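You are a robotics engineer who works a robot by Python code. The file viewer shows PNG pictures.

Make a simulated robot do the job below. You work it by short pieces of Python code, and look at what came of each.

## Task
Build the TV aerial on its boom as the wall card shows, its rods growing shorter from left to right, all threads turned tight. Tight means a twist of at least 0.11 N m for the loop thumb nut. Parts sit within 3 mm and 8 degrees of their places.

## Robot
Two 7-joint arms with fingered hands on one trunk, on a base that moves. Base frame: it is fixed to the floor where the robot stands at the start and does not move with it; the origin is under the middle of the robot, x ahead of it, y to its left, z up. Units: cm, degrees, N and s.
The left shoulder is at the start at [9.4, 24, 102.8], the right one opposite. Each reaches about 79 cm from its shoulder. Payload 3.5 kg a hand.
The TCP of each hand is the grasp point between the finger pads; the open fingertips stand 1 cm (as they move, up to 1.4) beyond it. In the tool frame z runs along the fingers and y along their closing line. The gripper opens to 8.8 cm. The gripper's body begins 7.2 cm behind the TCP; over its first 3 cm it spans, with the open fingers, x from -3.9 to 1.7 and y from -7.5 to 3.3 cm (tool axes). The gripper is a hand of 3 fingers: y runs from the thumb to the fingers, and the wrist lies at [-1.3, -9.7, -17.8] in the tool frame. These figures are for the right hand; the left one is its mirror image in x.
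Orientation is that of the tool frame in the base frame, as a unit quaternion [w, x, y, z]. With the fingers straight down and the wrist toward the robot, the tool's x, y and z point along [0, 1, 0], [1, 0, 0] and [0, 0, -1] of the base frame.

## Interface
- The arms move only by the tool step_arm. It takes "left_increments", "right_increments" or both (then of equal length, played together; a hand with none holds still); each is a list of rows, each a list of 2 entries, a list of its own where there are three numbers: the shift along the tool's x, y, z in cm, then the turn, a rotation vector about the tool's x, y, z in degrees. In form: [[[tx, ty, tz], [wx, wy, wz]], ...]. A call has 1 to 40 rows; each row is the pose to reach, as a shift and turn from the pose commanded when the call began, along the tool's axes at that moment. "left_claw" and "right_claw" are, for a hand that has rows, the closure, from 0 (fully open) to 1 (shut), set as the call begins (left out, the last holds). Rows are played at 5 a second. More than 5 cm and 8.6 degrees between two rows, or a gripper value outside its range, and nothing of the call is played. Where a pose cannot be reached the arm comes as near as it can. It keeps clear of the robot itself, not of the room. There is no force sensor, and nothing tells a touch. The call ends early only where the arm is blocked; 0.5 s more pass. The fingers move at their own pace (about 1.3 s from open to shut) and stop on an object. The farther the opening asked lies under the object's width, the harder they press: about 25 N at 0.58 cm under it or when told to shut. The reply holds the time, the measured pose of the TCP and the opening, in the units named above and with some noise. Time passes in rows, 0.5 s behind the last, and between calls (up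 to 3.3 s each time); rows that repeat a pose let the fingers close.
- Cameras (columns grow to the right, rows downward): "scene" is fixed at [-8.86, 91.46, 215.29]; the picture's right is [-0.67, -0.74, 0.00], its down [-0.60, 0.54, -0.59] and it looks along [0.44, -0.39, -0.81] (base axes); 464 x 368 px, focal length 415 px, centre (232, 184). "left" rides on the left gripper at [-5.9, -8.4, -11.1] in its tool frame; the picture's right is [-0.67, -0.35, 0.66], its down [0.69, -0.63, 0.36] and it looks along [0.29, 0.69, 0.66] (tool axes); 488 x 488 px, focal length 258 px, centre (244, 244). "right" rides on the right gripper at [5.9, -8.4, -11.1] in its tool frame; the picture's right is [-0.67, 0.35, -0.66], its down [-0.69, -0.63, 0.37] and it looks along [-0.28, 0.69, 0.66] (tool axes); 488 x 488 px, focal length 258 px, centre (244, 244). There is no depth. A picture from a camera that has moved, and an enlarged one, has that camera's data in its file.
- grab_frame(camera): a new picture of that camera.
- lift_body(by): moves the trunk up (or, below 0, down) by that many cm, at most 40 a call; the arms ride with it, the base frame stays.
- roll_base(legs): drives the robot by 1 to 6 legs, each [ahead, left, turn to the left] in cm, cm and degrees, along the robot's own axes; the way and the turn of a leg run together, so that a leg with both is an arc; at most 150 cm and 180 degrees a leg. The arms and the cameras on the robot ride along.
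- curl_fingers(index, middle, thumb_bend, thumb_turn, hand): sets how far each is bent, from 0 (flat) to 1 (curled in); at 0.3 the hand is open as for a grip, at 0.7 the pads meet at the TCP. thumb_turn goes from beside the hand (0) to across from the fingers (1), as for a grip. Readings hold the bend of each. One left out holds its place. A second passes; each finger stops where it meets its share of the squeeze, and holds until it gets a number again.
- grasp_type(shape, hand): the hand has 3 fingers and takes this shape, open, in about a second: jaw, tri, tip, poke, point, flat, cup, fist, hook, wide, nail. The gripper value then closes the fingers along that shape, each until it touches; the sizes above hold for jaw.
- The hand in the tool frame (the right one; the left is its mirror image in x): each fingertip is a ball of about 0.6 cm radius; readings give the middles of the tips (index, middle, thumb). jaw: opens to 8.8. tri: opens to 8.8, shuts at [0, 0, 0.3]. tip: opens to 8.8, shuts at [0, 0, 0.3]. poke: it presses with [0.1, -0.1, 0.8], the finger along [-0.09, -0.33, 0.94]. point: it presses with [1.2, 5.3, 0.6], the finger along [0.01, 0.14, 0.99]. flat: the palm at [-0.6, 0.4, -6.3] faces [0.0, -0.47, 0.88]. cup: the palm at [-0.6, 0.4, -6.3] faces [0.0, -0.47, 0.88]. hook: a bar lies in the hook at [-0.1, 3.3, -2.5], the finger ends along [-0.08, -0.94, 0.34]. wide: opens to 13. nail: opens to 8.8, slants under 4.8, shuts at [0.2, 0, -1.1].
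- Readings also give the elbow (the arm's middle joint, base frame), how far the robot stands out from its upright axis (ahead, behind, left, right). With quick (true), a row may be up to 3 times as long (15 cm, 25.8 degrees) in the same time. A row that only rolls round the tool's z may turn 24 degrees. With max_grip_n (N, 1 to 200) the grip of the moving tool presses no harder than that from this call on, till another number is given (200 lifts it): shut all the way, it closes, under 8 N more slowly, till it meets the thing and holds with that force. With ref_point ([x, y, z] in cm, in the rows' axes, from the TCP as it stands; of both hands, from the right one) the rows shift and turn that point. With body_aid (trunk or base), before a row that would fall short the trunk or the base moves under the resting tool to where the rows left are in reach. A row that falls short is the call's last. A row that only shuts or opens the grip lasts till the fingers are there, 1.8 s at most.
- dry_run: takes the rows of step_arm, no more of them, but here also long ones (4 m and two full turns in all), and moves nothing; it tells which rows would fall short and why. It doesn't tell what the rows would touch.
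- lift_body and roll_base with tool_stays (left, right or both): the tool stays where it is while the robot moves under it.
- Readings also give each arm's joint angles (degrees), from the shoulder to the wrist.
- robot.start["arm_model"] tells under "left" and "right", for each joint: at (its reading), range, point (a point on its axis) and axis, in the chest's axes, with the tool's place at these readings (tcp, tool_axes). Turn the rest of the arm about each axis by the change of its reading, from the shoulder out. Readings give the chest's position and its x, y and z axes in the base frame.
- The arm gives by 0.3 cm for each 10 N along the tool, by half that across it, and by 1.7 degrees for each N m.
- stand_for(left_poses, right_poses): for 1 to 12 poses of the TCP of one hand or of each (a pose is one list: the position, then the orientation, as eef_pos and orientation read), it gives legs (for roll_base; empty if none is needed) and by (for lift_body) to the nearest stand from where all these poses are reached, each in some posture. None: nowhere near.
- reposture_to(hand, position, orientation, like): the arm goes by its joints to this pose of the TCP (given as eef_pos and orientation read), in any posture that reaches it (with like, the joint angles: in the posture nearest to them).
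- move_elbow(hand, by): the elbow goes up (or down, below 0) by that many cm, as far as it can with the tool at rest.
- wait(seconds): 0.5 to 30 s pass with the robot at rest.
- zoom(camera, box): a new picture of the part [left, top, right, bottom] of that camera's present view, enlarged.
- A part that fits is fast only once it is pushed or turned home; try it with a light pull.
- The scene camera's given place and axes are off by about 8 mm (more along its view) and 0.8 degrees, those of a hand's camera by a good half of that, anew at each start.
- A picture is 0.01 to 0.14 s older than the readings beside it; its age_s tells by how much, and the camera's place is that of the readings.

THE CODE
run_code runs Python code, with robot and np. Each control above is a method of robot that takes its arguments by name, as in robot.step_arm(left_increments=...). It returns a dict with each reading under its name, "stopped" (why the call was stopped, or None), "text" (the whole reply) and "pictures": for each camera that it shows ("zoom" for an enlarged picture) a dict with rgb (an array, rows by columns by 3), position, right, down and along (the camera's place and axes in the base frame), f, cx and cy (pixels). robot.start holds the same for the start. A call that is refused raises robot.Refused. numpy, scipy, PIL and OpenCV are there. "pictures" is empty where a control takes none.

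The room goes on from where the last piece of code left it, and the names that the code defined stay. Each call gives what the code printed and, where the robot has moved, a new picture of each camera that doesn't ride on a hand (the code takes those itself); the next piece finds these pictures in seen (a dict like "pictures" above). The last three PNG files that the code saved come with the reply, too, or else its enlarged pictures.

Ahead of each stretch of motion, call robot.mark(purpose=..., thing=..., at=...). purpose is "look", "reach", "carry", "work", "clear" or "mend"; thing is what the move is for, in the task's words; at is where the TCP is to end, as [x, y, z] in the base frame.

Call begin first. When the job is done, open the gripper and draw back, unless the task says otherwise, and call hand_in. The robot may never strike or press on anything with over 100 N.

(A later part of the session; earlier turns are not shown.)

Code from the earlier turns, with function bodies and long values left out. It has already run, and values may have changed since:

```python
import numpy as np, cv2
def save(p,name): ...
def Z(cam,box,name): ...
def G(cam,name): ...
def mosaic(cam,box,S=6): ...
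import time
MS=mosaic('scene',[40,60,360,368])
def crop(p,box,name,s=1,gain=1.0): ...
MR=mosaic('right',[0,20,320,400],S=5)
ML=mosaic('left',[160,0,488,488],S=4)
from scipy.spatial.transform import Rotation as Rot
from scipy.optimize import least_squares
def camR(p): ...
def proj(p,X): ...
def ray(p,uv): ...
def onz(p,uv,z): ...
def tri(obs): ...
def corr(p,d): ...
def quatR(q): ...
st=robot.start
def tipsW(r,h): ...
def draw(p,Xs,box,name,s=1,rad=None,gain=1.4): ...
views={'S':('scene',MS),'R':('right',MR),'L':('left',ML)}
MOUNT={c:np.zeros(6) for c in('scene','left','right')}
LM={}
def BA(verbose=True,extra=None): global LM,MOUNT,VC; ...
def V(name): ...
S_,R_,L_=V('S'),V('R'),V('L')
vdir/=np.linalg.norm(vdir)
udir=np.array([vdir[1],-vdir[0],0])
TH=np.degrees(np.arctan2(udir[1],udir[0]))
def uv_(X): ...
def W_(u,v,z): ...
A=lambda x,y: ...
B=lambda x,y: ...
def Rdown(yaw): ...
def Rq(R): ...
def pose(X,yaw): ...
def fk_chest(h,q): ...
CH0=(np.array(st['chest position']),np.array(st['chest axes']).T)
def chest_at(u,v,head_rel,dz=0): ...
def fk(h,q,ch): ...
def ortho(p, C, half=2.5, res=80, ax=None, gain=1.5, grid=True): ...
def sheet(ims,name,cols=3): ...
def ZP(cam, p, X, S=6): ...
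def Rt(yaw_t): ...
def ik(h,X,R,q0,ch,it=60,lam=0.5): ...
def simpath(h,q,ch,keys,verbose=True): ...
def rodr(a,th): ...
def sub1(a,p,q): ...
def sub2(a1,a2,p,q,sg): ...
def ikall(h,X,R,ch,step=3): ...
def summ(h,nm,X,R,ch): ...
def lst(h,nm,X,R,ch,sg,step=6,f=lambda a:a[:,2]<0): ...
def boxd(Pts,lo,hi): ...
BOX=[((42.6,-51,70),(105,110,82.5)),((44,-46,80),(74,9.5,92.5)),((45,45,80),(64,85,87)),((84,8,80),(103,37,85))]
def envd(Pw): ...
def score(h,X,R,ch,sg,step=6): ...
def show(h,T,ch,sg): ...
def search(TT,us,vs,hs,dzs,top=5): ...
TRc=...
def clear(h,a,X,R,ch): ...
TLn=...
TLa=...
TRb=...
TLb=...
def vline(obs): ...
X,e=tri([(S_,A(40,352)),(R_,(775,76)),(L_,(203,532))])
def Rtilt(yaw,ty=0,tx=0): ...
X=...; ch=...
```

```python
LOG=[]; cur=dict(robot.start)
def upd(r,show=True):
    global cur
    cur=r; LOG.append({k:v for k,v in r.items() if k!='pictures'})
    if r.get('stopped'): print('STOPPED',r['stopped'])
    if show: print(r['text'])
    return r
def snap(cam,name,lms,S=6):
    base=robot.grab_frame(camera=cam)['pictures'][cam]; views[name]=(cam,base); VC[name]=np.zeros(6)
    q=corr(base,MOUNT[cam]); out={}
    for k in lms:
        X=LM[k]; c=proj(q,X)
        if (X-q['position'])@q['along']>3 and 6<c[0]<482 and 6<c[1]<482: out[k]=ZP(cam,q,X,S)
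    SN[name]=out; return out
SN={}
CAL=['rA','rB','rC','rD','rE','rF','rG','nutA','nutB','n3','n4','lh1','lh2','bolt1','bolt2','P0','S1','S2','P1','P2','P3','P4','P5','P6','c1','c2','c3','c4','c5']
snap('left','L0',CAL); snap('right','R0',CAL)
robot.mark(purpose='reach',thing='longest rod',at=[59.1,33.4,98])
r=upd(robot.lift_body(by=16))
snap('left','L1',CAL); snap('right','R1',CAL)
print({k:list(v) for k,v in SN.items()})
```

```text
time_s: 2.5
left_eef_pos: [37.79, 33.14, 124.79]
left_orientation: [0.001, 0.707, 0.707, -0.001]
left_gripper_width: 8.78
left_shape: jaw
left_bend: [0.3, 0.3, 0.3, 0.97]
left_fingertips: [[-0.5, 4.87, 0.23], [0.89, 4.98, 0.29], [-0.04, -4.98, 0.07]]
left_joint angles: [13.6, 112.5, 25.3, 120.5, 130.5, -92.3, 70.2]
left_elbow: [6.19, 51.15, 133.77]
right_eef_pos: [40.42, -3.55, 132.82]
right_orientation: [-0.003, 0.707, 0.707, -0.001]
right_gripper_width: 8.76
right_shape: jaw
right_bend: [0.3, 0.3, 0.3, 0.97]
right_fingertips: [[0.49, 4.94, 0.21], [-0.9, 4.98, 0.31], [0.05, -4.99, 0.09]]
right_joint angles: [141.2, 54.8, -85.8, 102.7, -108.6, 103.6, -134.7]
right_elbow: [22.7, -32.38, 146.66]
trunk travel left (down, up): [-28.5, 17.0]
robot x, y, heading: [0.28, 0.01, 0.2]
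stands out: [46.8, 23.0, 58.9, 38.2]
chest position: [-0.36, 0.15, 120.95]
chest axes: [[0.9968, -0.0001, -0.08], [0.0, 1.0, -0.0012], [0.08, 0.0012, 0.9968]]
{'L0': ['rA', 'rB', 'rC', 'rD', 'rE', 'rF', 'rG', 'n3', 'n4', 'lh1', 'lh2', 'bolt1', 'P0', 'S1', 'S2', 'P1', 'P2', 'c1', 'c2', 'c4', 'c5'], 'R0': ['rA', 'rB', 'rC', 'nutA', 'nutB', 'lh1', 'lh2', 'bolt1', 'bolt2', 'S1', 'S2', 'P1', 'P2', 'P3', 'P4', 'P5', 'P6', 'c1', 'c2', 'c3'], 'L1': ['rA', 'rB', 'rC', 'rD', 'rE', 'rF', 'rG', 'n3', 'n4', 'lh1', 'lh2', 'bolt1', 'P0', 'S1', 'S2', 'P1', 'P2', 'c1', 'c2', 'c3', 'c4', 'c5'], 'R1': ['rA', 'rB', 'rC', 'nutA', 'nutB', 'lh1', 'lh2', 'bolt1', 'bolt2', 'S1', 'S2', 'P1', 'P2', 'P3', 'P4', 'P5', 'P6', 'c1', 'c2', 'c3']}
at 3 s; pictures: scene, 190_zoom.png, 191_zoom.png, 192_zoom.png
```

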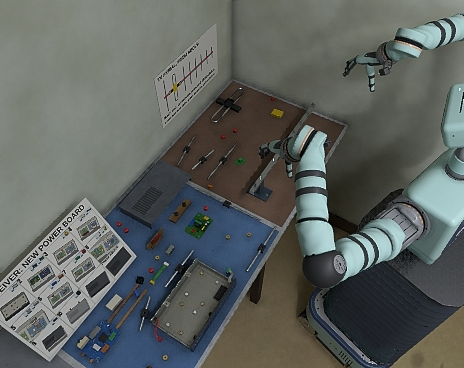

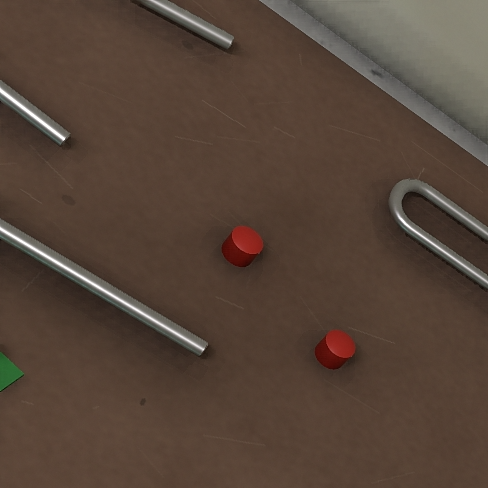

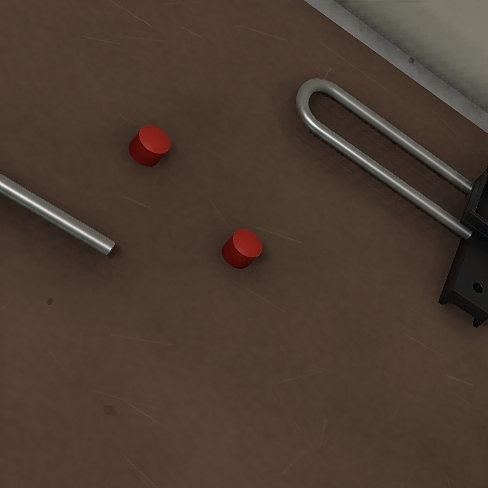

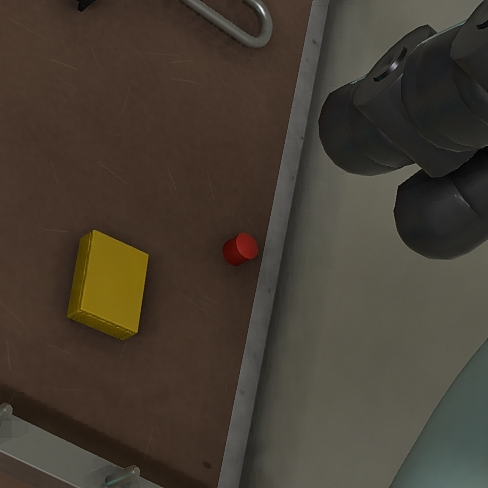

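```python
def chest_at(u,v,head_rel,dz=0):
    Rz=Rot.from_euler('z',TH+head_rel,degrees=True).as_matrix()
    Ry=Rot.from_euler('y',16.52-0.746*dz,degrees=True).as_matrix()
    return W_(u,v,0)+Rz@np.array([5.83-0.387*dz,0.1,103.92+1.064*dz]),Rz@Ry
def chnow(): return (np.array(cur['chest position']),np.array(cur['chest axes']).T)
t=time.time()
search([('right',-1,TRc)],[6,10,14,17.8],[0,4,8],[-20,-10,0,10],[8,16],8)
search([('right',-1,TRb[:2])],[17.8],[-3,0,3,6],[0,10,20,30],[0,8,16],12)
search([('left',-1,TLa+[('P6',(58.7,-44,91),-90)])],[17.8],[-7,-4,0],[-30,-20,-10,0],[-6,-3,0,3],8)
print(time.time()-t)
MB=mosaic('scene',[280,160,464,368],S=4)
crop(MB,[0,0,736,832],'a.png',gain=1.6)
```

```text
[(np.float64(15.3), 17.8, 4, -10, 16), (np.float64(14.8), 17.8, 0, -10, 16), (np.float64(14.5), 17.8, 8, -10, 16), (np.float64(14.0), 14, 4, 0, 16), (np.float64(13.6), 14, 8, 0, 16), (np.float64(13.3), 6, 4, 0, 8), (np.float64(12.6), 10, 8, 10, 16), (np.float64(12.2), 10, 4, -10, 8)]
[(np.float64(40.6), 17.8, 6, 20, 0), (np.float64(39.3), 17.8, 6, 20, 8), (np.float64(37.3), 17.8, 3, 20, 8), (np.float64(35.1), 17.8, 6, 10, 0), (np.float64(34.9), 17.8, 3, 30, 8), (np.float64(34.3), 17.8, 6, 30, 8), (np.float64(33.2), 17.8, 0, 30, 16), (np.float64(32.7), 17.8, 3, 20, 0), (np.float64(32.5), 17.8, 3, 10, 0), (np.float64(31.7), 17.8, 0, 10, 8), (np.float64(31.1), 17.8, 0, 0, 0), (np.float64(30.5), 17.8, 3, 0, 0)]
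[(np.float64(14.0), 17.8, -4, -10, 0), (np.float64(13.9), 17.8, 0, -20, 3), (np.float64(13.7), 17.8, -4, -20, 3), (np.float64(13.2), 17.8, -7, -10, -3), (np.float64(12.1), 17.8, -4, -10, -3), (np.float64(9.4), 17.8, 0, -30, 3), (np.float64(9.4), 17.8, -4, -20, 0), (np.float64(8.6), 17.8, -7, -20, 0)]
7.6516547203063965
at 3 s; pictures: a.png
```

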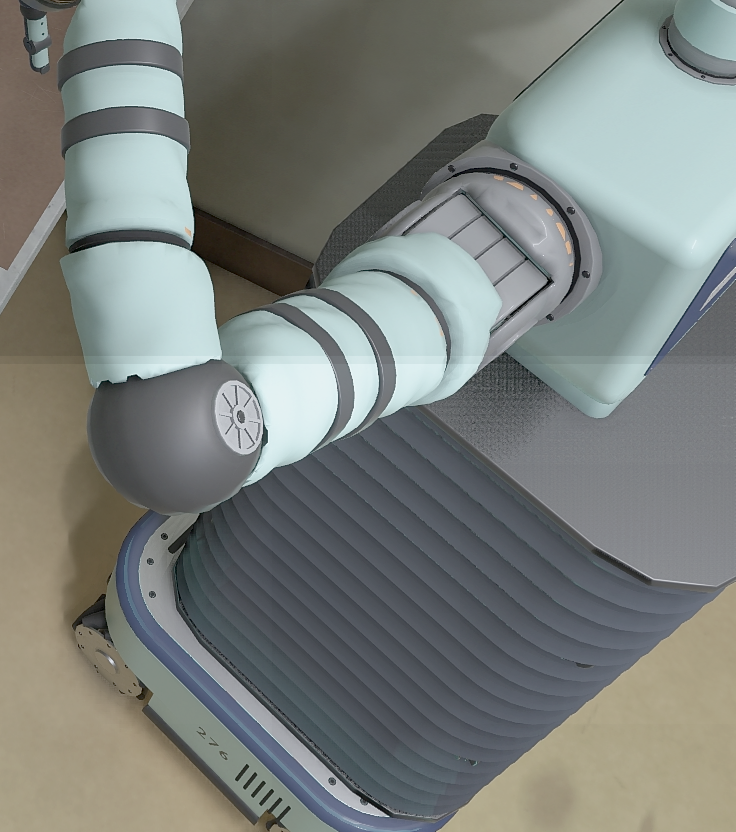

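```python
def onplane(p,uv,O,n):
    d=ray(p,uv); return p['position']+d*((O-p['position'])@n)/(d@n)
q=corr(MB,MOUNT['scene']); ch=chnow()
q0=dict(q); q0.update(f=415*5,cx=(232-280)*5,cy=(184-200)*5)
for d in (20,24,28):
    print(d,'now',[((onplane(q,a,ch[0]-d*ch[1][:,2],ch[1][:,2])-ch[0])@ch[1])[:2].round(1).tolist() for a in[(420,410),(595,548),(652,582),(712,590),(313,280),(314,262),(348,213),(446,130),(480,114)]])
    print(d,'old',[((onplane(q0,a,CH0[0]-d*CH0[1][:,2],CH0[1][:,2])-CH0[0])@CH0[1])[:2].round(1).tolist() for a in[(400,360),(662,582),(735,628),(815,641),(866,625),(800,207),(918,295),(298,200),(330,160),(385,108),(420,78)]])
print('rim',[onz(q,a,18)[:2].round(1).tolist() for a in[(150,515),(120,550),(112,600),(150,665),(330,810)]])
```

```text
20 now [[4.0, 19.6], [-10.8, 19.8], [-14.8, 19.1], [-17.9, 16.7], [16.7, 16.0], [17.7, 14.6], [18.9, 8.7], [18.5, -4.3], [17.6, -7.9]]
20 old [[7.4, 17.8], [-14.1, 20.8], [-18.7, 20.6], [-22.4, 18.3], [-23.9, 15.4], [-4.9, -10.6], [-14.2, -8.6], [21.6, 11.1], [22.2, 6.5], [22.4, -0.3], [22.3, -4.5]]
24 now [[4.7, 17.1], [-10.6, 17.3], [-14.8, 16.6], [-17.9, 14.1], [17.9, 13.4], [18.9, 11.9], [20.1, 5.8], [19.7, -7.7], [18.7, -11.3]]
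24 old [[9.1, 15.4], [-13.0, 18.5], [-17.8, 18.3], [-21.6, 15.9], [-23.2, 13.0], [-3.5, -13.9], [-13.2, -11.8], [23.7, 8.5], [24.4, 3.8], [24.6, -3.2], [24.5, -7.5]]
28 now [[5.4, 14.6], [-10.4, 14.8], [-14.7, 14.1], [-18.0, 11.5], [19.0, 10.8], [20.1, 9.2], [21.3, 2.9], [20.9, -11.0], [19.9, -14.8]]
28 old [[10.9, 13.1], [-12.0, 16.2], [-17.0, 16.0], [-20.9, 13.6], [-22.5, 10.5], [-2.2, -17.2], [-12.2, -15.1], [25.9, 5.9], [26.6, 1.0], [26.8, -6.2], [26.7, -10.6]]
rim [[23.2, 5.4], [22.7, 11.6], [19.1, 17.0], [10.8, 19.4], [-13.3, 16.4]]
at 3 s; pictures: none, as the robot has not moved
```

```python
chC=chest_at(18,3,-10,16)
show('right',TRc+[('nutA',(52.5,-22.8,82),30),('nutA',(52.5,-22.8,82),60),('nutB',(46.4,-7.6,82),20),('nutB',(46.4,-7.6,82),50),('obs',(56,-20,106),80)],chC,-1)
show('left',[('rDup',(66.3,14.7,97),-88),('rD',(66.3,14.7,82),-88),('P0',(58.7,7,91),-90),('rE',(45.6,24.2,82),-180),('rEup',(45.6,24.2,98),-180),('P2',(58.7,-18.6,91),-90),('rC',(79.4,-3.1,82),0)],chC,-1)
for hd,v in((25,0),(30,0),(30,3),(35,3)):
    ch=chest_at(18.5,v,hd,16); print(hd,v)
    show('right',[('loop',(95.2,-32.8,83),0),('c3',(79.5,-47,82),-60),('P0',(58.7,7,92),60),('P0',(58.7,7,92),100)],ch,-1)
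```

```text
r nutB     ([42, 29, -83, 125, 54, -135, 154], 'm18 cl5.3', [35, -34, 99])
r nutA     ([87, 55, -130, 124, 22, -64, 142], 'm17 cl3.6', [41, -42, 122])
r place    ([60, 32, -58, 96, 106, -77, -15], 'm48 cl10.2', [42, -35, 108])
r board    ([69, 17, -70, 40, 123, -59, -48], 'm38 cl8.1', [46, -26, 109])
r box      ([57, 24, -65, 114, 62, -116, 114], 'm30 cl7.2', [42, -31, 105])
r lid      ([42, 41, -33, 64, 57, -57, 34], 'm62 cl4.7', [35, -40, 104])
r S1 -20   ([63, 10, -68, 102, 75, -139, 149], 'm23 cl7.7', [45, -23, 106])
r S1 50    ([57, 25, -60, 106, 68, -80, 46], 'm38 cl7.5', [42, -32, 105])
r S1 120   ([66, 17, -57, 76, 123, -97, -38], 'm40 cl10.4', [46, -27, 108])
r S2 -20   ([54, 26, -62, 116, 70, -135, 138], 'm28 cl6.6', [41, -32, 104])
r S2 50    ([42, 34, -43, 113, 75, -86, 30], 'm31 cl6.4', [36, -37, 102])
r S2 120   ([57, 27, -47, 83, 128, -110, -38], 'm36 cl8.5', [42, -33, 106])
r nutA     ([90, 59, -134, 119, -5, -34, 123], 'm13 cl2.3', [40, -43, 124])
r nutA     ([87, 62, -128, 109, -91, -2, 166], 'm6 cl1.1', [38, -44, 123])
r nutB     ([93, 26, -131, 129, 29, -79, 153], 'm15 cl10.5', [48, -29, 121])
r nutB     ([90, 38, -129, 126, 8, -47, 115], 'm18 cl10.9', [46, -35, 121])
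r obs      ([45, 41, -12, 111, 133, -126, 12], 'm31 cl4.5', [36, -41, 106])
l rDup     ([42, 57, -31, 103, 116, -86, -13], 'm41 cl17.2', [47, 45, 110])
l rD       ([42, 55, -55, 89, 110, -58, -37], 'm54 cl14.3', [47, 43, 108])
l P0       ([42, 53, -47, 115, 97, -72, -3], 'm29 cl15.0', [48, 43, 107])
l rE       ([78, 64, -117, 117, 128, -66, -103], 'm27 cl22.8', [52, 42, 121])
l rEup     ([117, 75, -135, 132, 151, -74, -105], 'm12 cl22.6', [48, 43, 135])
l P2       ([87, 18, -90, 79, 98, -41, 8], 'm41 cl16.8', [56, 18, 118])
l rC       ([75, 17, -88, 54, 60, -64, 101], 'm40 cl10.0', [55, 20, 112])
25 0
r loop     ([57, 61, -88, 30, 126, -28, 5], 'm28 cl11.1', [60, -31, 113])
r c3       ([66, 86, -119, 75, 73, -45, 133], 'm28 cl5.9', [56, -40, 122])
r P0       ([108, 52, -129, 129, 29, -44, 120], 'm15 cl20.0', [62, -19, 132])
r P0       ([42, 53, -46, 117, 93, -72, 5], 'm27 cl9.3', [57, -31, 107])
30 0
r loop     ([51, 71, -85, 41, 120, -24, 12], 'm39 cl12.2', [61, -33, 115])
r c3       ([57, 92, -113, 78, 70, -44, 135], 'm34 cl6.3', [56, -39, 123])
r P0       ([108, 57, -133, 133, 26, -48, 124], 'm11 cl18.8', [64, -18, 132])
r P0       ([42, 63, -50, 122, 91, -63, 7], 'm22 cl12.5', [60, -31, 111])
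30 3
r loop     ([48, 70, -81, 32, 133, -27, -3], 'm30 cl11.4', [60, -29, 114])
r c3       ([51, 93, -108, 73, 72, -39, 128], 'm39 cl7.9', [56, -37, 122])
r P0       ([108, 62, -136, 137, 21, -47, 124], 'm7 cl18.1', [63, -18, 132])
r P0       ([102, 70, -128, 125, 73, -10, 13], 'm19 cl23.1', [63, -22, 130])
35 3
r loop     ([42, 78, -83, 40, 140, -22, -6], 'm24 cl12.5', [61, -30, 115])
r c3       ([42, 97, -105, 75, 70, -34, 131], 'm41 cl8.8', [57, -35, 123])
r P0       ([108, 68, -140, 140, 19, -50, 127], 'm4 cl17.3', [65, -17, 132])
r P0       ([102, 77, -131, 129, 58, -10, 28], 'm15 cl23.4', [64, -22, 130])
at 3 s; pictures: none, as the robot has not moved
```

```python
def basepose():
    c=chnow(); hd=np.degrees(np.arctan2(-c[1][0,1],c[1][1,1])); x,y,h=cur['robot x, y, heading']; return np.array([x,y,0.]),h
def leg_to(u,v,head_rel):
    P,h=basepose(); d=W_(u,v,0)-P; th=TH+head_rel-h
    a=np.radians(h+th/2); k=np.sinc(np.radians(th)/2/np.pi)
    return [float((d[0]*np.cos(a)+d[1]*np.sin(a))/k),float((-d[0]*np.sin(a)+d[1]*np.cos(a))/k),float(th)]
lg=leg_to(18,3,-10); print(lg)
robot.mark(purpose='reach',thing='longest rod',at=[59.1,33.4,98])
r=upd(robot.roll_base(legs=[lg]))
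P,h=basepose(); print(uv_(P),h-TH)
snap('left','L2',CAL); snap('right','R2',CAL)
sheet([views['L2'][1]['rgb'],views['R2'][1]['rgb']],'a.png',cols=2)
```

```text
[16.545109532594463, 7.09963229309751, 6.7872034660784335]
time_s: 4.7
left_eef_pos: [49.9, 45.45, 124.79]
left_orientation: [-0.001, 0.664, 0.748, -0.001]
left_gripper_width: 8.78
left_shape: jaw
left_bend: [0.3, 0.3, 0.3, 0.97]
left_fingertips: [[-0.5, 4.87, 0.23], [0.89, 4.98, 0.29], [-0.04, -4.98, 0.07]]
left_joint angles: [13.6, 112.7, 25.5, 120.5, 130.8, -92.6, 70.3]
left_elbow: [16.43, 59.64, 133.73]
right_eef_pos: [56.72, 9.17, 133.03]
right_orientation: [-0.001, 0.665, 0.747, 0.0]
right_gripper_width: 8.76
right_shape: jaw
right_bend: [0.3, 0.3, 0.3, 0.97]
right_fingertips: [[0.49, 4.94, 0.21], [-0.9, 4.98, 0.31], [0.05, -4.99, 0.09]]
right_joint angles: [141.3, 55.0, -85.7, 102.8, -108.5, 103.7, -134.8]
right_elbow: [42.27, -21.52, 146.38]
trunk travel left (down, up): [-28.5, 17.0]
robot x, y, heading: [15.98, 8.06, 6.8]
stands out: [46.9, 26.5, 59.0, 38.2]
chest position: [15.87, 8.26, 120.83]
chest axes: [[0.9899, 0.1161, -0.0812], [-0.1166, 0.9932, -0.0018], [0.0804, 0.0112, 0.9967]]
[17.64  3.04  0.  ] -10.187203466078433
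at 5 s; pictures: scene, a.png
```

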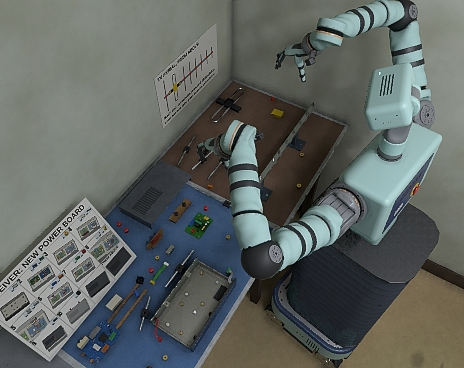

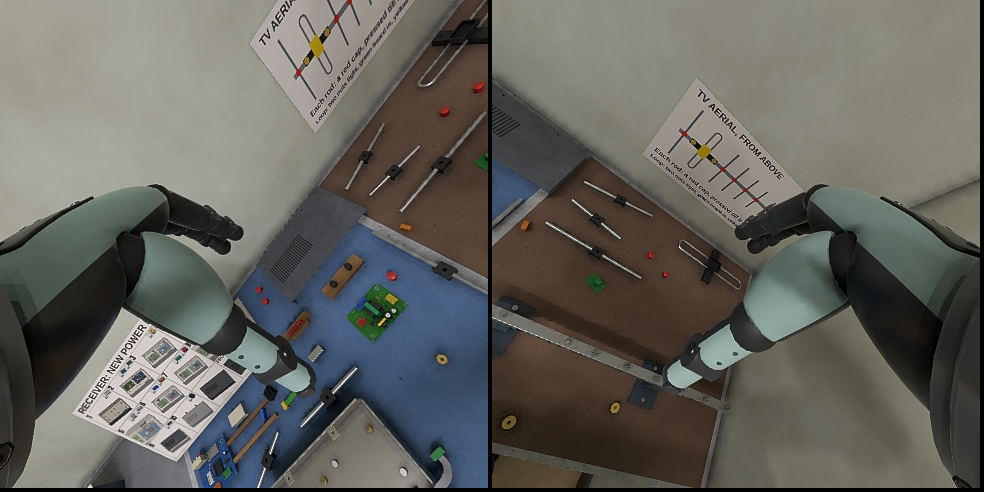

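```python
from scipy.ndimage import map_coordinates, gaussian_filter
KIND={'r':(0.365,'dark'),'l':(0.30,'dark'),'nut':(0.86,'yellow'),'n':(0.67,'yellow'),'c':(0.79,'red'),'P':(0.14,'tip'),'S':(0.135,'tip')}
def kind(k):
    if k.startswith('nut'): return KIND['nut']
    if k.startswith('bolt'): return (0.45,'bright')
    return KIND[k[0]]
def circfit(p,X,r,mode,search=0.45,res=80,ax=None,arc=None):
    a,b=(udir,vdir) if ax is None else ax
    half=r+search+0.45; im=ortho(p,X,half,res,ax=ax,gain=1.0,grid=False).astype(np.float32); n=im.shape[0]; half=n/res/2 if False else half
    if mode in('dark',): g=-np.log(im.mean(2)+8)
    elif mode=='yellow': g=np.log(im[...,0]+8)
    elif mode=='red': g=im[...,0]/60
    else: g=np.log(im.mean(2)+8)
    g=gaussian_filter(g,1.3); gy,gx=np.gradient(g)
    th=np.radians(np.arange(0,360,5)) ; cs,sn=np.cos(th),np.sin(th)
    c0=half*res-0.5; s=np.arange(-search*res,search*res+.1,1.5); CX,CY=np.meshgrid(c0+s,c0+s)
    xs=CX[...,None]+r*res*cs; ys=CY[...,None]+r*res*sn
    rad=-(map_coordinates(gx,[ys,xs],order=1)*cs+map_coordinates(gy,[ys,xs],order=1)*sn)
    if mode in('tip','abs'): rad=np.abs(rad)
    sc=(np.sign(rad)*np.sqrt(np.abs(rad))).mean(-1); i=np.unravel_index(np.argmax(sc),sc.shape); c=np.array([CX[i],CY[i]]); R_=r*res
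    for it in range(2):
        w=max(3,min(6,R_*0.3)); dr=np.arange(-w,w+.01,0.25); rr=R_+dr[:,None]
        xs=c[0]+rr*cs; ys=c[1]+rr*sn
        rad=-(map_coordinates(gx,[ys,xs],order=3)*cs+map_coordinates(gy,[ys,xs],order=3)*sn)
        if mode in('tip','abs'): rad=np.abs(rad)
        j=rad.argmax(0); m=rad.max(0); ok=(m>0.15*np.percentile(m,75))&(j>0)&(j<len(dr)-1)
        ex=c[0]+(R_+dr[j])*cs; ey=c[1]+(R_+dr[j])*sn
        if ok.sum()<12: break
        f=least_squares(lambda x:np.r_[np.hypot(ex[ok]-x[0],ey[ok]-x[1])-x[2],(x[2]-r*res)*1.0],np.r_[c,R_],loss='soft_l1',f_scale=0.7)
        c=f.x[:2]; R_=f.x[2]
    Y=np.asarray(X)+(half-(c[1]+.5)/res)*a+(half-(c[0]+.5)/res)*b
    th_=(255*(im/255)**(1/1.7)).astype(np.uint8)
    for t_ in th[::3]: cv2.circle(th_,(int((c[0]+R_*np.cos(t_))*16),int((c[1]+R_*np.sin(t_))*16)),10,(0,255,0),-1,cv2.LINE_AA,4)
    return Y,R_/res,ok.mean(),th_
def label(im,t,size=110):
    im=cv2.resize(im,(size,size),interpolation=cv2.INTER_AREA); cv2.putText(im,t,(2,10),0,0.38,(255,255,255),1,cv2.LINE_AA); return im
DET={}
def detect(name,keys=None,search=0.45,size=110):
    cam,base=views[name]; d=MOUNT[cam]+VC.get(name,0); ims=[]
    for k,p in SN[name].items():
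        if keys is not None and k not in keys: continue
        r,mode=kind(k); Y,R_,ok,th=circfit(corr(p,d),LM[k],r,mode,search)
        DET[name,k]=(proj(corr(base,d),Y),Y-LM[k],R_,ok); ims.append(label(th,f'{name} {k} {ok:.1f}',size))
    return ims
for k in('c1','c2','c3','c4','c5','c6','c7'): LM[k][2]=81.85
ims=[]
for nme in['L0','R0','L1','R1','L2','R2']: ims+=detect(nme,search=0.6)
sheet(ims,'a.png',cols=12)
```

```text
at 5 s; pictures: a.png
```

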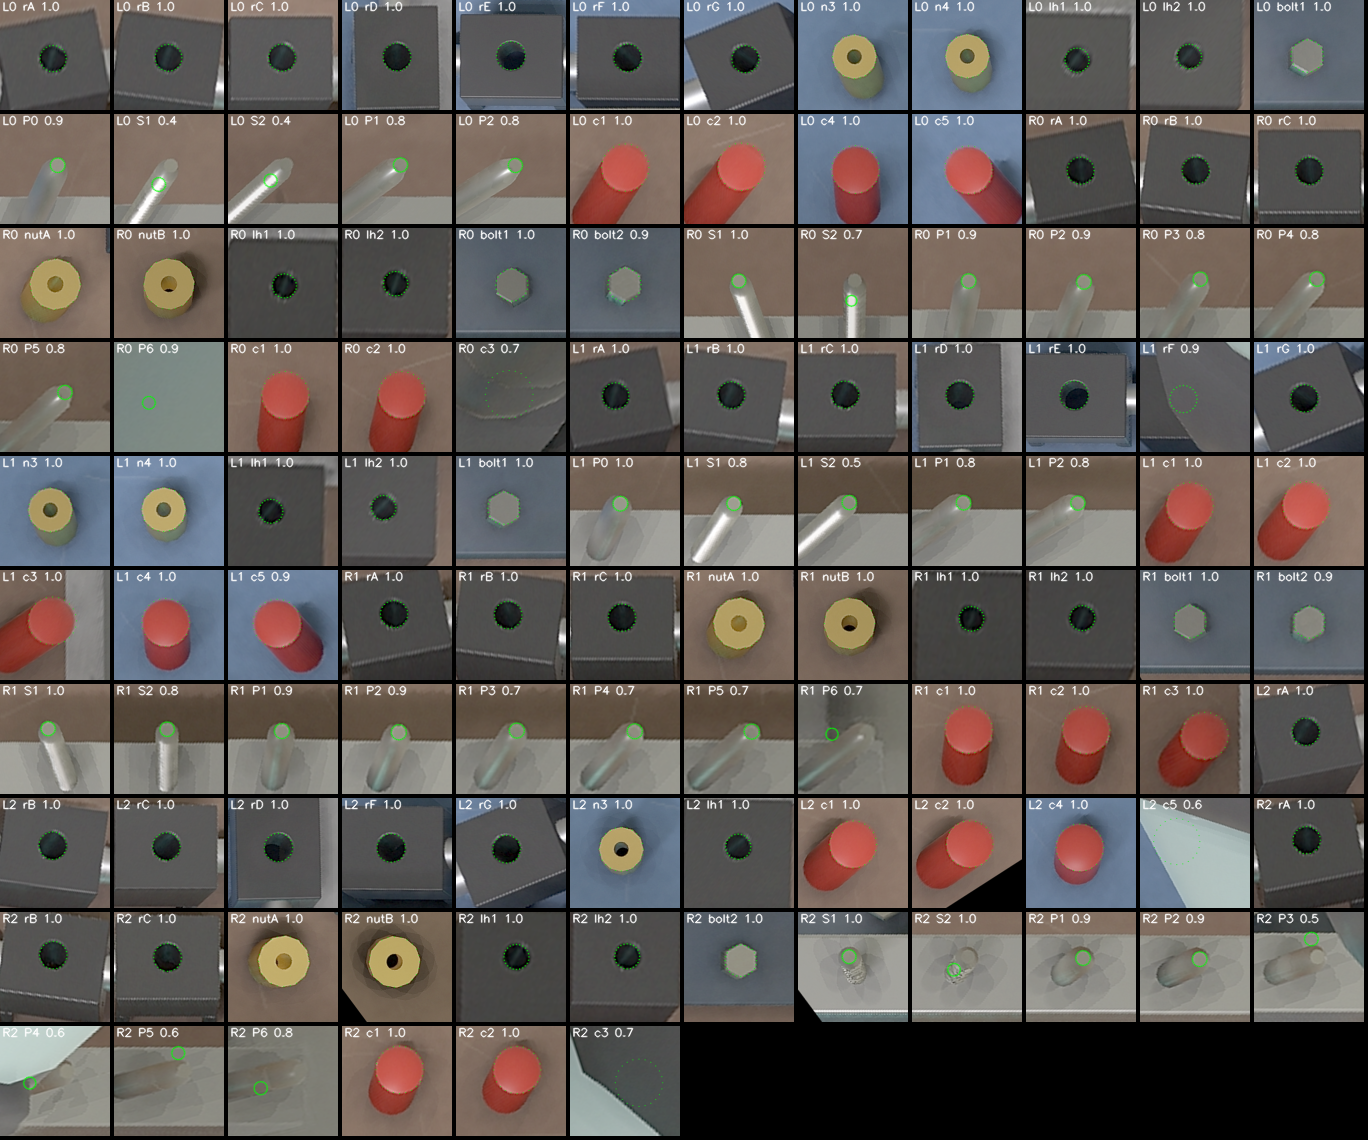

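```python
BAD={('L0','S1'),('L0','S2'),('R0','S2'),('R0','P6'),('R0','c3'),('L1','rF'),('R1','P6'),('L2','c5'),('R2','S2'),('R2','P3'),('R2','P4'),('R2','P5'),('R2','P6'),('R2','c3')}
SN['S']={k:MS for k in CAL+['c6','c7'] if k not in('nutB',)}
ims=detect('S',search=0.3); 
DET={k:v for k,v in DET.items() if k not in BAD}
from scipy.sparse import lil_matrix
PSIG=np.array([.09,.09,.09,.15,.15,.15])
LEVEL=[['P0','P1','P2','P3','P4','P5','P6'],['rA','rB','rC','rD','rE','rF','rG'],['bolt1','bolt2'],['n3','n4'],['lh1','lh2'],['S1','S2'],['nutA','nutB'],['c1','c2','c3','c4','c5','c6','c7']]
def TOOLOFF(c): # tcp in camera axes
    p=views['L0' if c=='left' else 'R0'][1]; return (np.array(st[c+'_eef_pos'])-p['position'])@camR(p)
TO={c:TOOLOFF(c) for c in('left','right')}
def viewcam(v,m,vc):
    c,p=views[v]
    if c=='scene': return corr(p,m[c])
    d=vc.get(v,np.zeros(6)).copy()
    return corr(p,m[c]+d)
def BA(verbose=True):
    global MOUNT
    cnt={}
    for (v,k),d in DET.items(): cnt.setdefault(k,[]).append(v)
    inlevel={k for g in LEVEL for k in g}
    names=[k for k in cnt if len(cnt[k])>=2 or k in inlevel]; ni={k:i for i,k in enumerate(names)}
    vs=sorted({v for (v,k) in DET if k in ni and views[v][0]!='scene'}); cams=['scene','left','right']
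    x0=np.concatenate([MOUNT[c] for c in cams]+[VC.get(v,np.zeros(6)) for v in vs]+[LM[k] for k in names])
    byv={}
    for (v,k),d in DET.items():
        if k in ni:
            s=(0.6 if views[v][0]=='scene' else 0.08)*(2 if k[0] in 'PSb' else 1)
            if views[v][0]!='scene': s=np.hypot(s,0.012*258/np.linalg.norm(LM[k]-views[v][1]['position']))
            byv.setdefault(v,[]).append((ni[k],d[0][0],d[0][1],s))
    byv={v:np.array(a,float) for v,a in byv.items()}
    def unpack(x): return {c:x[6*i:6*i+6] for i,c in enumerate(cams)},{v:x[18+6*i:24+6*i] for i,v in enumerate(vs)},x[18+6*len(vs):].reshape(-1,3)
    CR={v:camR(views[v][1]) for v in byv}
    def pr(v,d,X):
        p=views[v][1]; c=((X-p['position'])@CR[v]-d[:3])@Rot.from_rotvec(np.radians(d[3:])).as_matrix()
        return np.stack([p['cx']+p['f']*c[:,0]/c[:,2],p['cy']+p['f']*c[:,1]/c[:,2]],-1)
    def res(x):
        m,vc,X=unpack(x); r=[]
        for v,a in byv.items(): r.append(((pr(v,m[views[v][0]]+vc.get(v,0),X[a[:,0].astype(int)])-a[:,1:3])/a[:,3:4]).ravel())
        r.append(m['scene']/np.array([.6,.6,1.2,.6,.6,.6]))
        for c in('left','right'): r.append(m[c]/np.array([.35,.35,.6,.35,.35,.35]))
        for v in vs:
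            d=vc[v]; r.append(np.r_[d[:3]+np.cross(np.radians(d[3:]),TO[views[v][0]]),d[3:]]/PSIG)
        for g in LEVEL:
            z=np.array([X[ni[k],2] for k in g if k in ni])
            if len(z)>1: r.append((z-z.mean())/0.015)
        return np.concatenate(r)
    s=least_squares(res,x0,loss='soft_l1',f_scale=2.5)
    MOUNT,vc,X=unpack(s.x); VC.update(vc); LM.update({k:X[i].copy() for k,i in ni.items()})
    sd=np.sqrt(np.diag(np.linalg.pinv(s.jac.T@s.jac))); ms,_,Xs=unpack(sd)
    if verbose:
        for c in cams: print(c,MOUNT[c],'+-',ms[c])
        for v,a in byv.items():
            if verbose is not True and v not in verbose: continue
            e=(pr(v,MOUNT[views[v][0]]+vc.get(v,0),X[a[:,0].astype(int)])-a[:,1:3])/a[:,3:4]; w=np.argmax(np.linalg.norm(e,axis=1))
            print(v,len(a),'rms/sig',np.sqrt((e**2).mean()).round(2),'worst',names[int(a[w,0])],e[w],vc.get(v,''))
    return {k:Xs[i] for k,i in ni.items()}
sheet(ims,'a.png',cols=12)
for k in [k for k in DET if k[0]=='S' and k[1][0] in 'PS']: DET.pop(k)
sd=BA()
for k in sd: print(k,uv_(LM[k]),sd[k])
```

```text
scene [-0.13  0.   -0.23  0.36 -0.11 -0.36] +- [0.35 0.3  0.5  0.08 0.13 0.16]
left [-0.1   0.12  0.37  0.2  -0.28  0.04] +- [0.25 0.24 0.36 0.15 0.12 0.14]
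right [ 0.23  0.2   0.14  0.04  0.36 -0.16] +- [0.26 0.26 0.38 0.15 0.13 0.15]
L0 19 rms/sig 0.1 worst rC [-0.31  0.02] [-0.01  0.06  0.01  0.   -0.04  0.02]
R0 17 rms/sig 0.13 worst bolt2 [ 0.42 -0.08] [ 0.08 -0.03 -0.09 -0.02 -0.    0.05]
L1 21 rms/sig 0.11 worst rD [-0.19 -0.19] [ 0.01 -0.01 -0.08  0.08 -0.    0.  ]
R1 19 rms/sig 0.14 worst bolt2 [-0.2  0.4] [-0.    0.03  0.05  0.04  0.04 -0.06]
L2 11 rms/sig 0.18 worst c4 [-0.3  -0.21] [ 0.01 -0.02  0.07 -0.04 -0.   -0.02]
R2 13 rms/sig 0.13 worst rA [0.19 0.24] [-0.08  0.02  0.04 -0.    0.01 -0.02]
S 21 rms/sig 0.16 worst rE [-0.37 -0.32] 
rA [96.28 -0.35 81.73] [0.44 0.33 0.4 ]
rB [87.15  1.01 81.73] [0.41 0.31 0.4 ]
rC [79.79 -3.4  81.73] [0.4 0.3 0.4]
rD [66.58 14.58 81.72] [0.35 0.27 0.4 ]
rE [45.78 24.23 81.73] [0.31 0.25 0.4 ]
rF [66.48 46.25 81.72] [0.33 0.29 0.4 ]
rG [66.78 65.12 81.73] [0.33 0.32 0.4 ]
n3 [58.48 26.9  81.64] [0.32 0.26 0.4 ]
n4 [52.52 21.91 81.63] [0.32 0.25 0.4 ]
lh1 [100.87 -33.43  81.73] [0.51 0.38 0.4 ]
lh2 [ 90.51 -33.23  81.73] [0.48 0.37 0.4 ]
bolt1 [55.72  2.29 80.88] [0.35 0.27 0.4 ]
P0 [58.99  6.78 91.11] [0.34 0.27 0.38]
P1 [ 59.02 -12.64  91.11] [0.37 0.29 0.38]
P2 [ 59.03 -19.11  91.11] [0.38 0.3  0.38]
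c1 [ 86.97 -14.76  81.45] [0.43 0.33 0.4 ]
c2 [ 84.47 -20.85  81.45] [0.44 0.33 0.4 ]
c4 [72.67 20.42 81.46] [0.35 0.28 0.4 ]
c5 [74.59 51.97 81.46] [0.34 0.31 0.4 ]
nutA [ 52.84 -23.32  81.56] [0.38 0.31 0.4 ]
nutB [46.64 -7.93 81.56] [0.35 0.27 0.4 ]
bolt2 [ 55.76 -28.59  80.88] [0.4  0.32 0.4 ]
S1 [59.    2.49 91.3 ] [0.35 0.27 0.38]
P3 [ 59.03 -25.58  91.11] [0.39 0.31 0.38]
P4 [ 59.04 -32.06  91.11] [0.41 0.33 0.38]
P5 [ 59.05 -38.52  91.11] [0.42 0.34 0.38]
S2 [59.02 -7.86 91.3 ] [0.36 0.28 0.38]
c3 [ 79.96 -47.93  81.46] [0.48 0.39 0.4 ]
c6 [92.41 44.15 81.45] [0.39 0.34 0.4 ]
c7 [96.53 43.42 81.45] [0.4  0.34 0.4 ]
at 5 s; pictures: a.png
```

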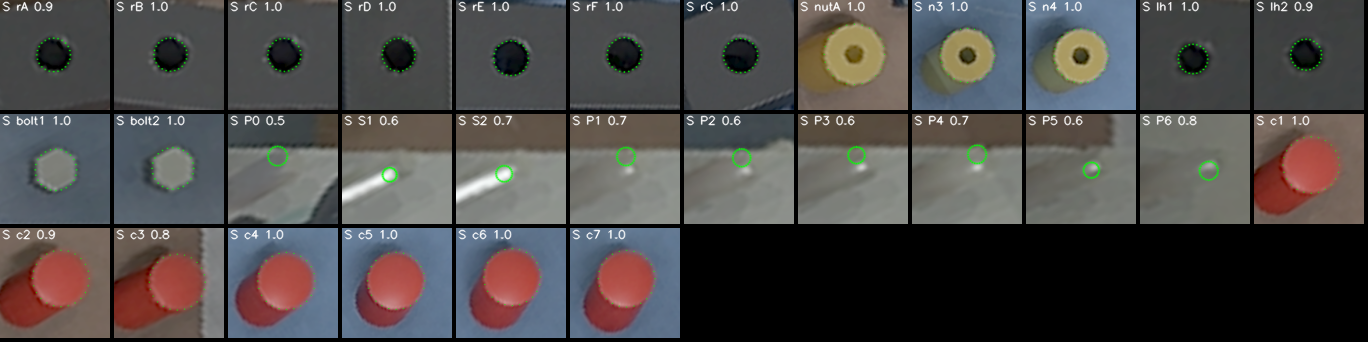

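```python
def refit_frame():
    global udir,vdir,TH
    vd=LM['P0']-LM['P5']; vd[2]=0; vdir=vd/np.linalg.norm(vd); udir=np.array([vdir[1],-vdir[0],0]); TH=np.degrees(np.arctan2(udir[1],udir[0]))
    LM['P6']=LM['P5']+(LM['P5']-LM['P1'])/4
refit_frame()
def V(name): return viewcam(name,MOUNT,VC)
def VZ(name,p): return corr(p,MOUNT[views[name][0]]+VC.get(name,0))
S_,R_,L_=V('S'),VZ('R0',MR),VZ('L0',ML)
print(TH,'corner',vline([(S_,A(450,5)),(R_,(1590,686))]),'c3',uv_(LM['c3']),'P6',uv_(LM['P6']))
for k,o in dict(b1=[(S_,A(468,551)),(R_,(604,682)),(L_,(681,578))],b3=[(S_,A(535,546)),(R_,(632,777)),(L_,(774,535))],tc=[(S_,A(457,67)),(R_,(1351,840))],tc2=[(R_,(485,113)),(S_,A(24,540))],spot=[(R_,(229,489)),(L_,(567,812)),(S_,A(391,698))],spot2=[(R_,(783,788)),(L_,(761,436))]).items():
    X,e=tri(o); print(k,uv_(X),np.round(e,2))
print('edge',[uv_(onz(R_,a,80.1)) for a in[(0,1338),(900,1630)]])
def jpath(h,q0,q1,ch,n=9):
    for s in np.linspace(0,1,n):
        X,R,P,_=fk(h,np.array(q0)+(np.array(q1)-q0)*s,ch); print('  %.2f tcp'%s,uv_(X).round(0),'z',uv_(R[:,2]).round(1),'elbow',uv_(P[3]).round(0),'wrist',uv_(P[5]).round(0))
ch=chnow()
lst('left','rD pre',W_(66.4,14.6,93),Rt(-88),ch,-1)
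Xo,Ro=W_(60,-22,108),Rtilt(55,-20)
lst('right','obs',Xo,Ro,ch,-1)
def camat(h,X,R):
    p=views['L0' if h=='left' else 'R0'][1]; X0=np.array(st[h+'_eef_pos']); R0=quatR(st[h+'_orientation']); G_=R@R0.T; C=G_@camR(p)
    q=dict(p); q.update(position=X+G_@(p['position']-X0),right=C[:,0],down=C[:,1],along=C[:,2]); return corr(q,MOUNT[h])
c=camat('right',Xo,Ro); print(uv_(c['position']),{k:proj(c,LM[k]).round(0).tolist() for k in['P0','rD','S1','P1','rC','rA','c4','c1','rE']})
```

```text
17.057457968028753 corner [105.27 -52.02   0.  ] c3 [ 79.9  -48.03  81.46] P6 [ 59.   -45.06  91.11]
b1 [75.5  -5.82 80.28] [0.03 0.01 0.04]
b3 [71.7  -8.67 80.32] [0.02 0.03 0.04]
tc [103.42 -50.15  79.96] [0.05 0.05]
tc2 [101.11  11.2   82.11] [0.48 0.48]
spot [73.3   7.77 80.19] [0.01 0.01 0.02]
spot2 [ 76.24 -14.26  80.2 ] [0.01 0.01]
edge [array([42.45, -2.74, 80.1 ]), array([ 42.61, -31.75,  80.1 ])]
rD pre
    [114, 56, -146, 101, -152, -28, -108] m1 [54, 35, 134]
    [96, 68, -117, 102, 152, -31, -61] m12 [52, 42, 128]
    [90, 70, -108, 102, 143, -34, -53] m21 [52, 43, 126]
    [84, 71, -100, 102, 137, -38, -47] m27 [51, 44, 125]
    [78, 71, -92, 102, 132, -42, -41] m32 [51, 44, 123]
    [72, 71, -83, 102, 128, -46, -37] m36 [50, 45, 121]
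    [66, 71, -75, 102, 124, -51, -33] m40 [50, 45, 120]
    [60, 69, -67, 102, 121, -56, -30] m42 [49, 46, 118]
    [54, 67, -58, 102, 119, -61, -27] m42 [49, 46, 115]
    [48, 64, -49, 101, 116, -68, -23] m43 [48, 46, 113]
    [42, 59, -38, 101, 114, -77, -20] m43 [47, 45, 110]
    [36, 51, -26, 101, 111, -90, -15] m43 [46, 43, 106]
obs
    [138, 69, -140, 124, 83, -15, 17] m7 [32, -41, 142]
    [132, 73, -132, 125, 86, -22, 15] m15 [31, -43, 140]
    [126, 76, -124, 125, 87, -27, 15] m19 [31, -44, 138]
    [120, 78, -117, 125, 88, -32, 15] m19 [31, -45, 136]
    [114, 80, -109, 125, 89, -36, 14] m19 [31, -46, 135]
    [108, 80, -102, 125, 90, -40, 14] m19 [31, -47, 133]
    [102, 81, -94, 125, 91, -44, 14] m19 [31, -47, 132]
    [96, 81, -87, 125, 92, -47, 15] m19 [31, -48, 131]
    [90, 81, -80, 125, 92, -51, 15] m19 [31, -48, 129]
    [84, 80, -72, 125, 93, -55, 15] m19 [31, -48, 128]
    [78, 79, -65, 125, 93, -59, 15] m19 [31, -48, 126]
    [72, 77, -57, 125, 94, -64, 15] m19 [31, -49, 124]
    [66, 74, -50, 125, 95, -69, 16] m19 [32, -49, 122]
    [60, 70, -41, 124, 95, -76, 16] m20 [32, -48, 119]
    [54, 65, -33, 124, 96, -84, 17] m20 [32, -48, 116]
    [48, 56, -22, 124, 97, -97, 19] m20 [33, -46, 111]
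    [42, 30, -4, 123, 102, -133, 25] m21 [36, -37, 102]
[ 47.9  -23.68 116.3 ] {'P0': [127.0, 48.0], 'rD': [141.0, 81.0], 'S1': [121.0, 75.0], 'P1': [90.0, 195.0], 'rC': [184.0, 208.0], 'rA': [233.0, 223.0], 'c4': [172.0, 83.0], 'c1': [201.0, 274.0], 'rE': [4.0, -123.0]}
at 5 s; pictures: none, as the robot has not moved
```

```python
BOX[0]=((42.5,-52,70),(105,110,82.2))
def envd(Pw):
    T=np.stack([Pw@udir,Pw@vdir,Pw[...,2]],-1)
    d=np.minimum(T[...,1]+52,105.2-T[...,0])
    for lo,hi in BOX: d=np.minimum(d,boxd(T,lo,hi))
    return d
Xo,Ro=W_(70,-17,106),Rtilt(45,-20)
lst('right','obs',Xo,Ro,ch,-1)
c=camat('right',Xo,Ro); print(uv_(c['position']),{k:proj(c,LM[k]).round(0).tolist() for k in['P0','rD','S1','P1','rC','rA','c4','c1','lh2']})
def pick_q(h,X,R,ch,q3,sg=-1):
    a=ikall(h,X,R,ch,1); a=a[(a[:,5]*sg>0)&(a[:,2]<0)&(a[:,0]>25)]; return a[np.argmin(np.abs(a[:,2]-q3)),:7]
qR=pick_q('right',Xo,Ro,ch,-85); print(qR); jpath('right',cur['right_joint angles'],qR,ch)
XL,RL=W_(66.4,14.6,93),Rt(-88.5)
qL=pick_q('left',XL,RL,ch,-45); print(qL); jpath('left',cur['left_joint angles'],qL,ch)
def rel(h,X,R,X0=None,R0=None):
    if X0 is None: X0,R0=np.array(cur[h+'_eef_pos']),quatR(cur[h+'_orientation'])
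    return [((X-X0)@R0).round(3).tolist(),np.degrees(Rot.from_matrix(R0.T@R).as_rotvec()).round(3).tolist()]
print(robot.dry_run(left_increments=[rel('left',XL,RL),rel('left',W_(66.4,14.6,82),RL),rel('left',W_(59,7,95),RL),rel('left',W_(59,7,90),RL)])['text'])
print(robot.dry_run(right_increments=[rel('right',Xo,Ro)])['text'])
```

```text
obs
    [132, 45, -138, 103, 77, -13, 43] m9 [41, -31, 142]
    [126, 50, -129, 104, 82, -22, 37] m18 [41, -34, 139]
    [120, 54, -120, 104, 83, -29, 35] m27 [41, -37, 137]
    [114, 56, -111, 104, 83, -36, 33] m36 [41, -38, 135]
    [108, 58, -103, 104, 84, -42, 32] m40 [41, -40, 133]
    [102, 58, -95, 104, 84, -48, 31] m40 [41, -41, 131]
    [96, 59, -87, 104, 84, -54, 31] m40 [41, -41, 128]
    [90, 58, -79, 104, 84, -59, 30] m40 [41, -42, 126]
    [84, 57, -71, 104, 84, -65, 29] m40 [41, -42, 124]
    [78, 54, -62, 104, 84, -72, 28] m40 [41, -42, 121]
    [72, 51, -53, 104, 83, -79, 27] m40 [41, -42, 118]
    [66, 46, -44, 103, 82, -87, 26] m41 [41, -40, 115]
    [60, 39, -34, 103, 81, -97, 25] m41 [41, -38, 111]
    [54, 27, -21, 103, 77, -111, 21] m41 [41, -34, 106]
[ 57.79 -16.56 114.3 ] {'P0': [-71.0, -78.0], 'rD': [26.0, 7.0], 'S1': [-80.0, -23.0], 'P1': [-122.0, 221.0], 'rC': [129.0, 194.0], 'rA': [204.0, 202.0], 'c4': [85.0, 11.0], 'c1': [166.0, 274.0], 'lh2': [184.0, 388.0]}
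[ 95.    58.47 -85.56 104.18  84.04 -54.47  30.53]
  0.00 tcp [ 57.  -8. 133.] z [ 0.  0. -1.] elbow [ 34. -33. 147.] wrist [ 47.  -7. 151.]
  0.12 tcp [ 55.  -2. 130.] z [-0.2  0.4 -0.9] elbow [ 36. -34. 145.] wrist [ 50.  -9. 148.]
  0.25 tcp [ 54.   3. 131.] z [-0.3  0.8 -0.5] elbow [ 37. -35. 143.] wrist [ 52. -11. 145.]
  0.38 tcp [ 57.   6. 134.] z [-0.1  1.   0. ] elbow [ 39. -36. 140.] wrist [ 54. -12. 142.]
  0.50 tcp [ 63.   5. 136.] z [0.3 0.9 0.4] elbow [ 39. -37. 138.] wrist [ 56. -14. 138.]
  0.62 tcp [ 70.   1. 134.] z [0.8 0.5 0.3] elbow [ 40. -38. 136.] wrist [ 58. -16. 135.]
  0.75 tcp [ 75.  -6. 127.] z [ 1.   0.1 -0.1] elbow [ 41. -39. 133.] wrist [ 59. -17. 131.]
  0.88 tcp [ 75. -12. 116.] z [ 0.8 -0.2 -0.6] elbow [ 41. -40. 131.] wrist [ 59. -19. 127.]
  1.00 tcp [ 70. -17. 106.] z [ 0.2 -0.2 -0.9] elbow [ 41. -41. 128.] wrist [ 60. -20. 123.]
[ 46.    62.09 -45.23 100.99 115.64 -71.2  -22.51]
  0.00 tcp [ 61.  29. 125.] z [ 0.  0. -1.] elbow [ 33.  52. 134.] wrist [ 51.  32. 143.]
  0.12 tcp [ 62.  30. 122.] z [-0. -0. -1.] elbow [ 34.  53. 130.] wrist [ 54.  35. 140.]
  0.25 tcp [ 64.  31. 118.] z [-0.1 -0.  -1. ] elbow [ 36.  54. 127.] wrist [ 57.  37. 136.]
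  0.38 tcp [ 66.  30. 114.] z [-0.1 -0.  -1. ] elbow [ 37.  54. 124.] wrist [ 60.  38. 132.]
  0.50 tcp [ 67.  29. 110.] z [-0.1 -0.  -1. ] elbow [ 39.  53. 121.] wrist [ 62.  37. 128.]
  0.62 tcp [ 67.  26. 105.] z [-0.1 -0.  -1. ] elbow [ 41.  52. 118.] wrist [ 64.  35. 123.]
  0.75 tcp [ 68.  23. 101.] z [-0.1 -0.  -1. ] elbow [ 44.  50. 116.] wrist [ 66.  33. 119.]
  0.88 tcp [67. 19. 97.] z [-0. -0. -1.] elbow [ 46.  48. 114.] wrist [ 67.  29. 115.]
  1.00 tcp [66. 15. 93.] z [ 0.  0. -1.] elbow [ 48.  45. 112.] wrist [ 67.  24. 111.]
left hand would fall short: row 1, 2, 3, 4 (row 1: joint 1, 2, 5 at its end (1 is at the shoulder); short by 5.2 cm and 12.0 degrees; another posture of the arm reaches the last pose; with body_aid the robot looks for a place from which the rows are in reach)
left fingertips at the last pose, as now bent (base frame): [[55.1, 19.0, 90.1], [56.5, 19.3, 90.0], [52.5, 28.5, 90.2]]
every row is in reach
right fingertips at the last pose, as now bent (base frame): [[73.7, 8.6, 105.8], [74.9, 8.1, 106.2], [69.4, -0.3, 106.0]]
at 5 s; pictures: scene
```

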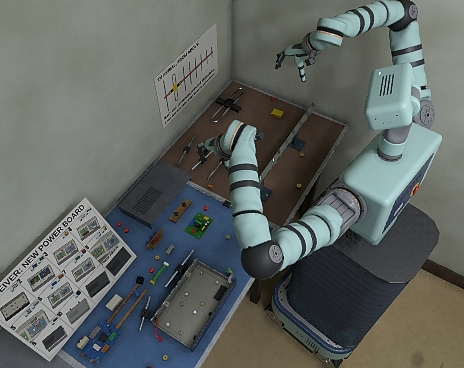

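```python
def repost(h,X,R,q):
    r=upd(robot.reposture_to(hand=h,position=[float(v) for v in X],orientation=Rq(R),like=[float(v) for v in q]),False); CMD[h]=(np.array(X),np.array(R)); status(h); return r
CMD={}
def meas(h): return np.array(cur[h+'_eef_pos']),quatR(cur[h+'_orientation'])
def status(h):
    X,R=meas(h); s=''
    if h in CMD: s=f"err {uv_(X-CMD[h][0])} rot {np.degrees(Rot.from_matrix(CMD[h][1].T@R).as_rotvec())}"
    print(f"t {cur['time_s']} {h} tcp {uv_(X)} {s} w {cur[h+'_gripper_width']} q {cur[h+'_joint angles']} el {uv_(np.array(cur[h+'_elbow'])).round(0)} tips {cur[h+'_fingertips']} chestz {cur['chest position'][2]}")
robot.mark(purpose='reach',thing='longest rod',at=XL.tolist())
r=repost('left',XL,RL,qL); print(r['text'][:200])
snap('left','L3',CAL)
ims=detect('L3',search=0.7); sheet(ims,'a.png',cols=10); save(views['L3'][1],'b.png')
for X,y in[((62,-10,108),60),((62,-13,106),65),((60,-12,110),50),((64,-12,106),75)]:
    Xo,Ro=W_(*X),Rtilt(y,-20); c=camat('right',Xo,Ro)
    print(X,y,uv_(c['position']).round(0),{k:proj(c,LM[k]).round(0).tolist() for k in['P0','rD','P1','rC']})
    for q3 in(-110,-85,-50):
        q=pick_q('right',Xo,Ro,ch,q3); print('   ',q.round(0),uv_(fk('right',q,ch)[2][3]).round(0))
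```

```text
t 7.2 left tcp [66.49 14.46 93.04] err [ 0.09 -0.14  0.04] rot [ 0.17 -0.32 -0.08] w 8.78 q [45.5, 62.0, -44.4, 101.3, 115.3, -71.9, -21.8] el [ 48.  45. 112.] tips [[-0.5, 4.87, 0.23], [0.89, 4.98, 0.29], [-0.04, -4.98, 0.07]] chestz 120.83
time_s: 7.2
left_eef_pos: [59.32, 33.33, 93.04]
left_orientation: [-0.001, 0.987, 0.162, -0.003]
left_gripper_width: 8.78
left_shape: jaw
left_bend: [0.3, 0.3, 0.3, 0.97]
left_fingertips: [[-0.5, 4.87
(62, -10, 108) 60 [ 50. -13. 116.] {'P0': [101.0, 127.0], 'rD': [128.0, 144.0], 'P1': [27.0, 320.0], 'rC': [168.0, 277.0]}
    [ 120.   58. -110.  120.   80.  -35.   35.] [ 39. -38. 138.]
    [100.  60. -85. 120.  85. -54.  31.] [ 40. -41. 130.]
    [ 71.  49. -49. 119.  89. -86.  29.] [ 41. -41. 117.]
(62, -13, 106) 65 [ 50. -17. 114.] {'P0': [135.0, 110.0], 'rD': [153.0, 137.0], 'P1': [55.0, 278.0], 'rC': [181.0, 270.0]}
    [ 115.   63. -110.  120.   84.  -30.   18.] [ 38. -41. 136.]
    [ 95.  65. -85. 120.  87. -48.  16.] [ 38. -43. 129.]
    [ 67.  55. -50. 119.  91. -76.  16.] [ 39. -44. 117.]
(60, -12, 110) 50 [ 48. -13. 118.] {'P0': [84.0, 114.0], 'rD': [110.0, 122.0], 'P1': [53.0, 301.0], 'rC': [167.0, 250.0]}
    [ 124.   62. -110.  126.   79.  -44.   51.] [ 37. -39. 139.]
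    [103.  64. -85. 126.  85. -62.  47.] [ 38. -42. 132.]
    [ 74.  54. -50. 126.  90. -92.  46.] [ 40. -42. 120.]
(64, -12, 106) 75 [ 53. -18. 114.] {'P0': [144.0, 122.0], 'rD': [161.0, 157.0], 'P1': [24.0, 270.0], 'rC': [172.0, 290.0]}
    [ 114.   59. -110.  112.  109.  -25.  -16.] [ 39. -40. 135.]
    [ 95.  62. -86. 112. 102. -44.  -8.] [ 40. -42. 128.]
    [ 68.  52. -49. 111.  99. -74.  -2.] [ 40. -42. 117.]
at 7 s; pictures: scene, a.png, b.png
```

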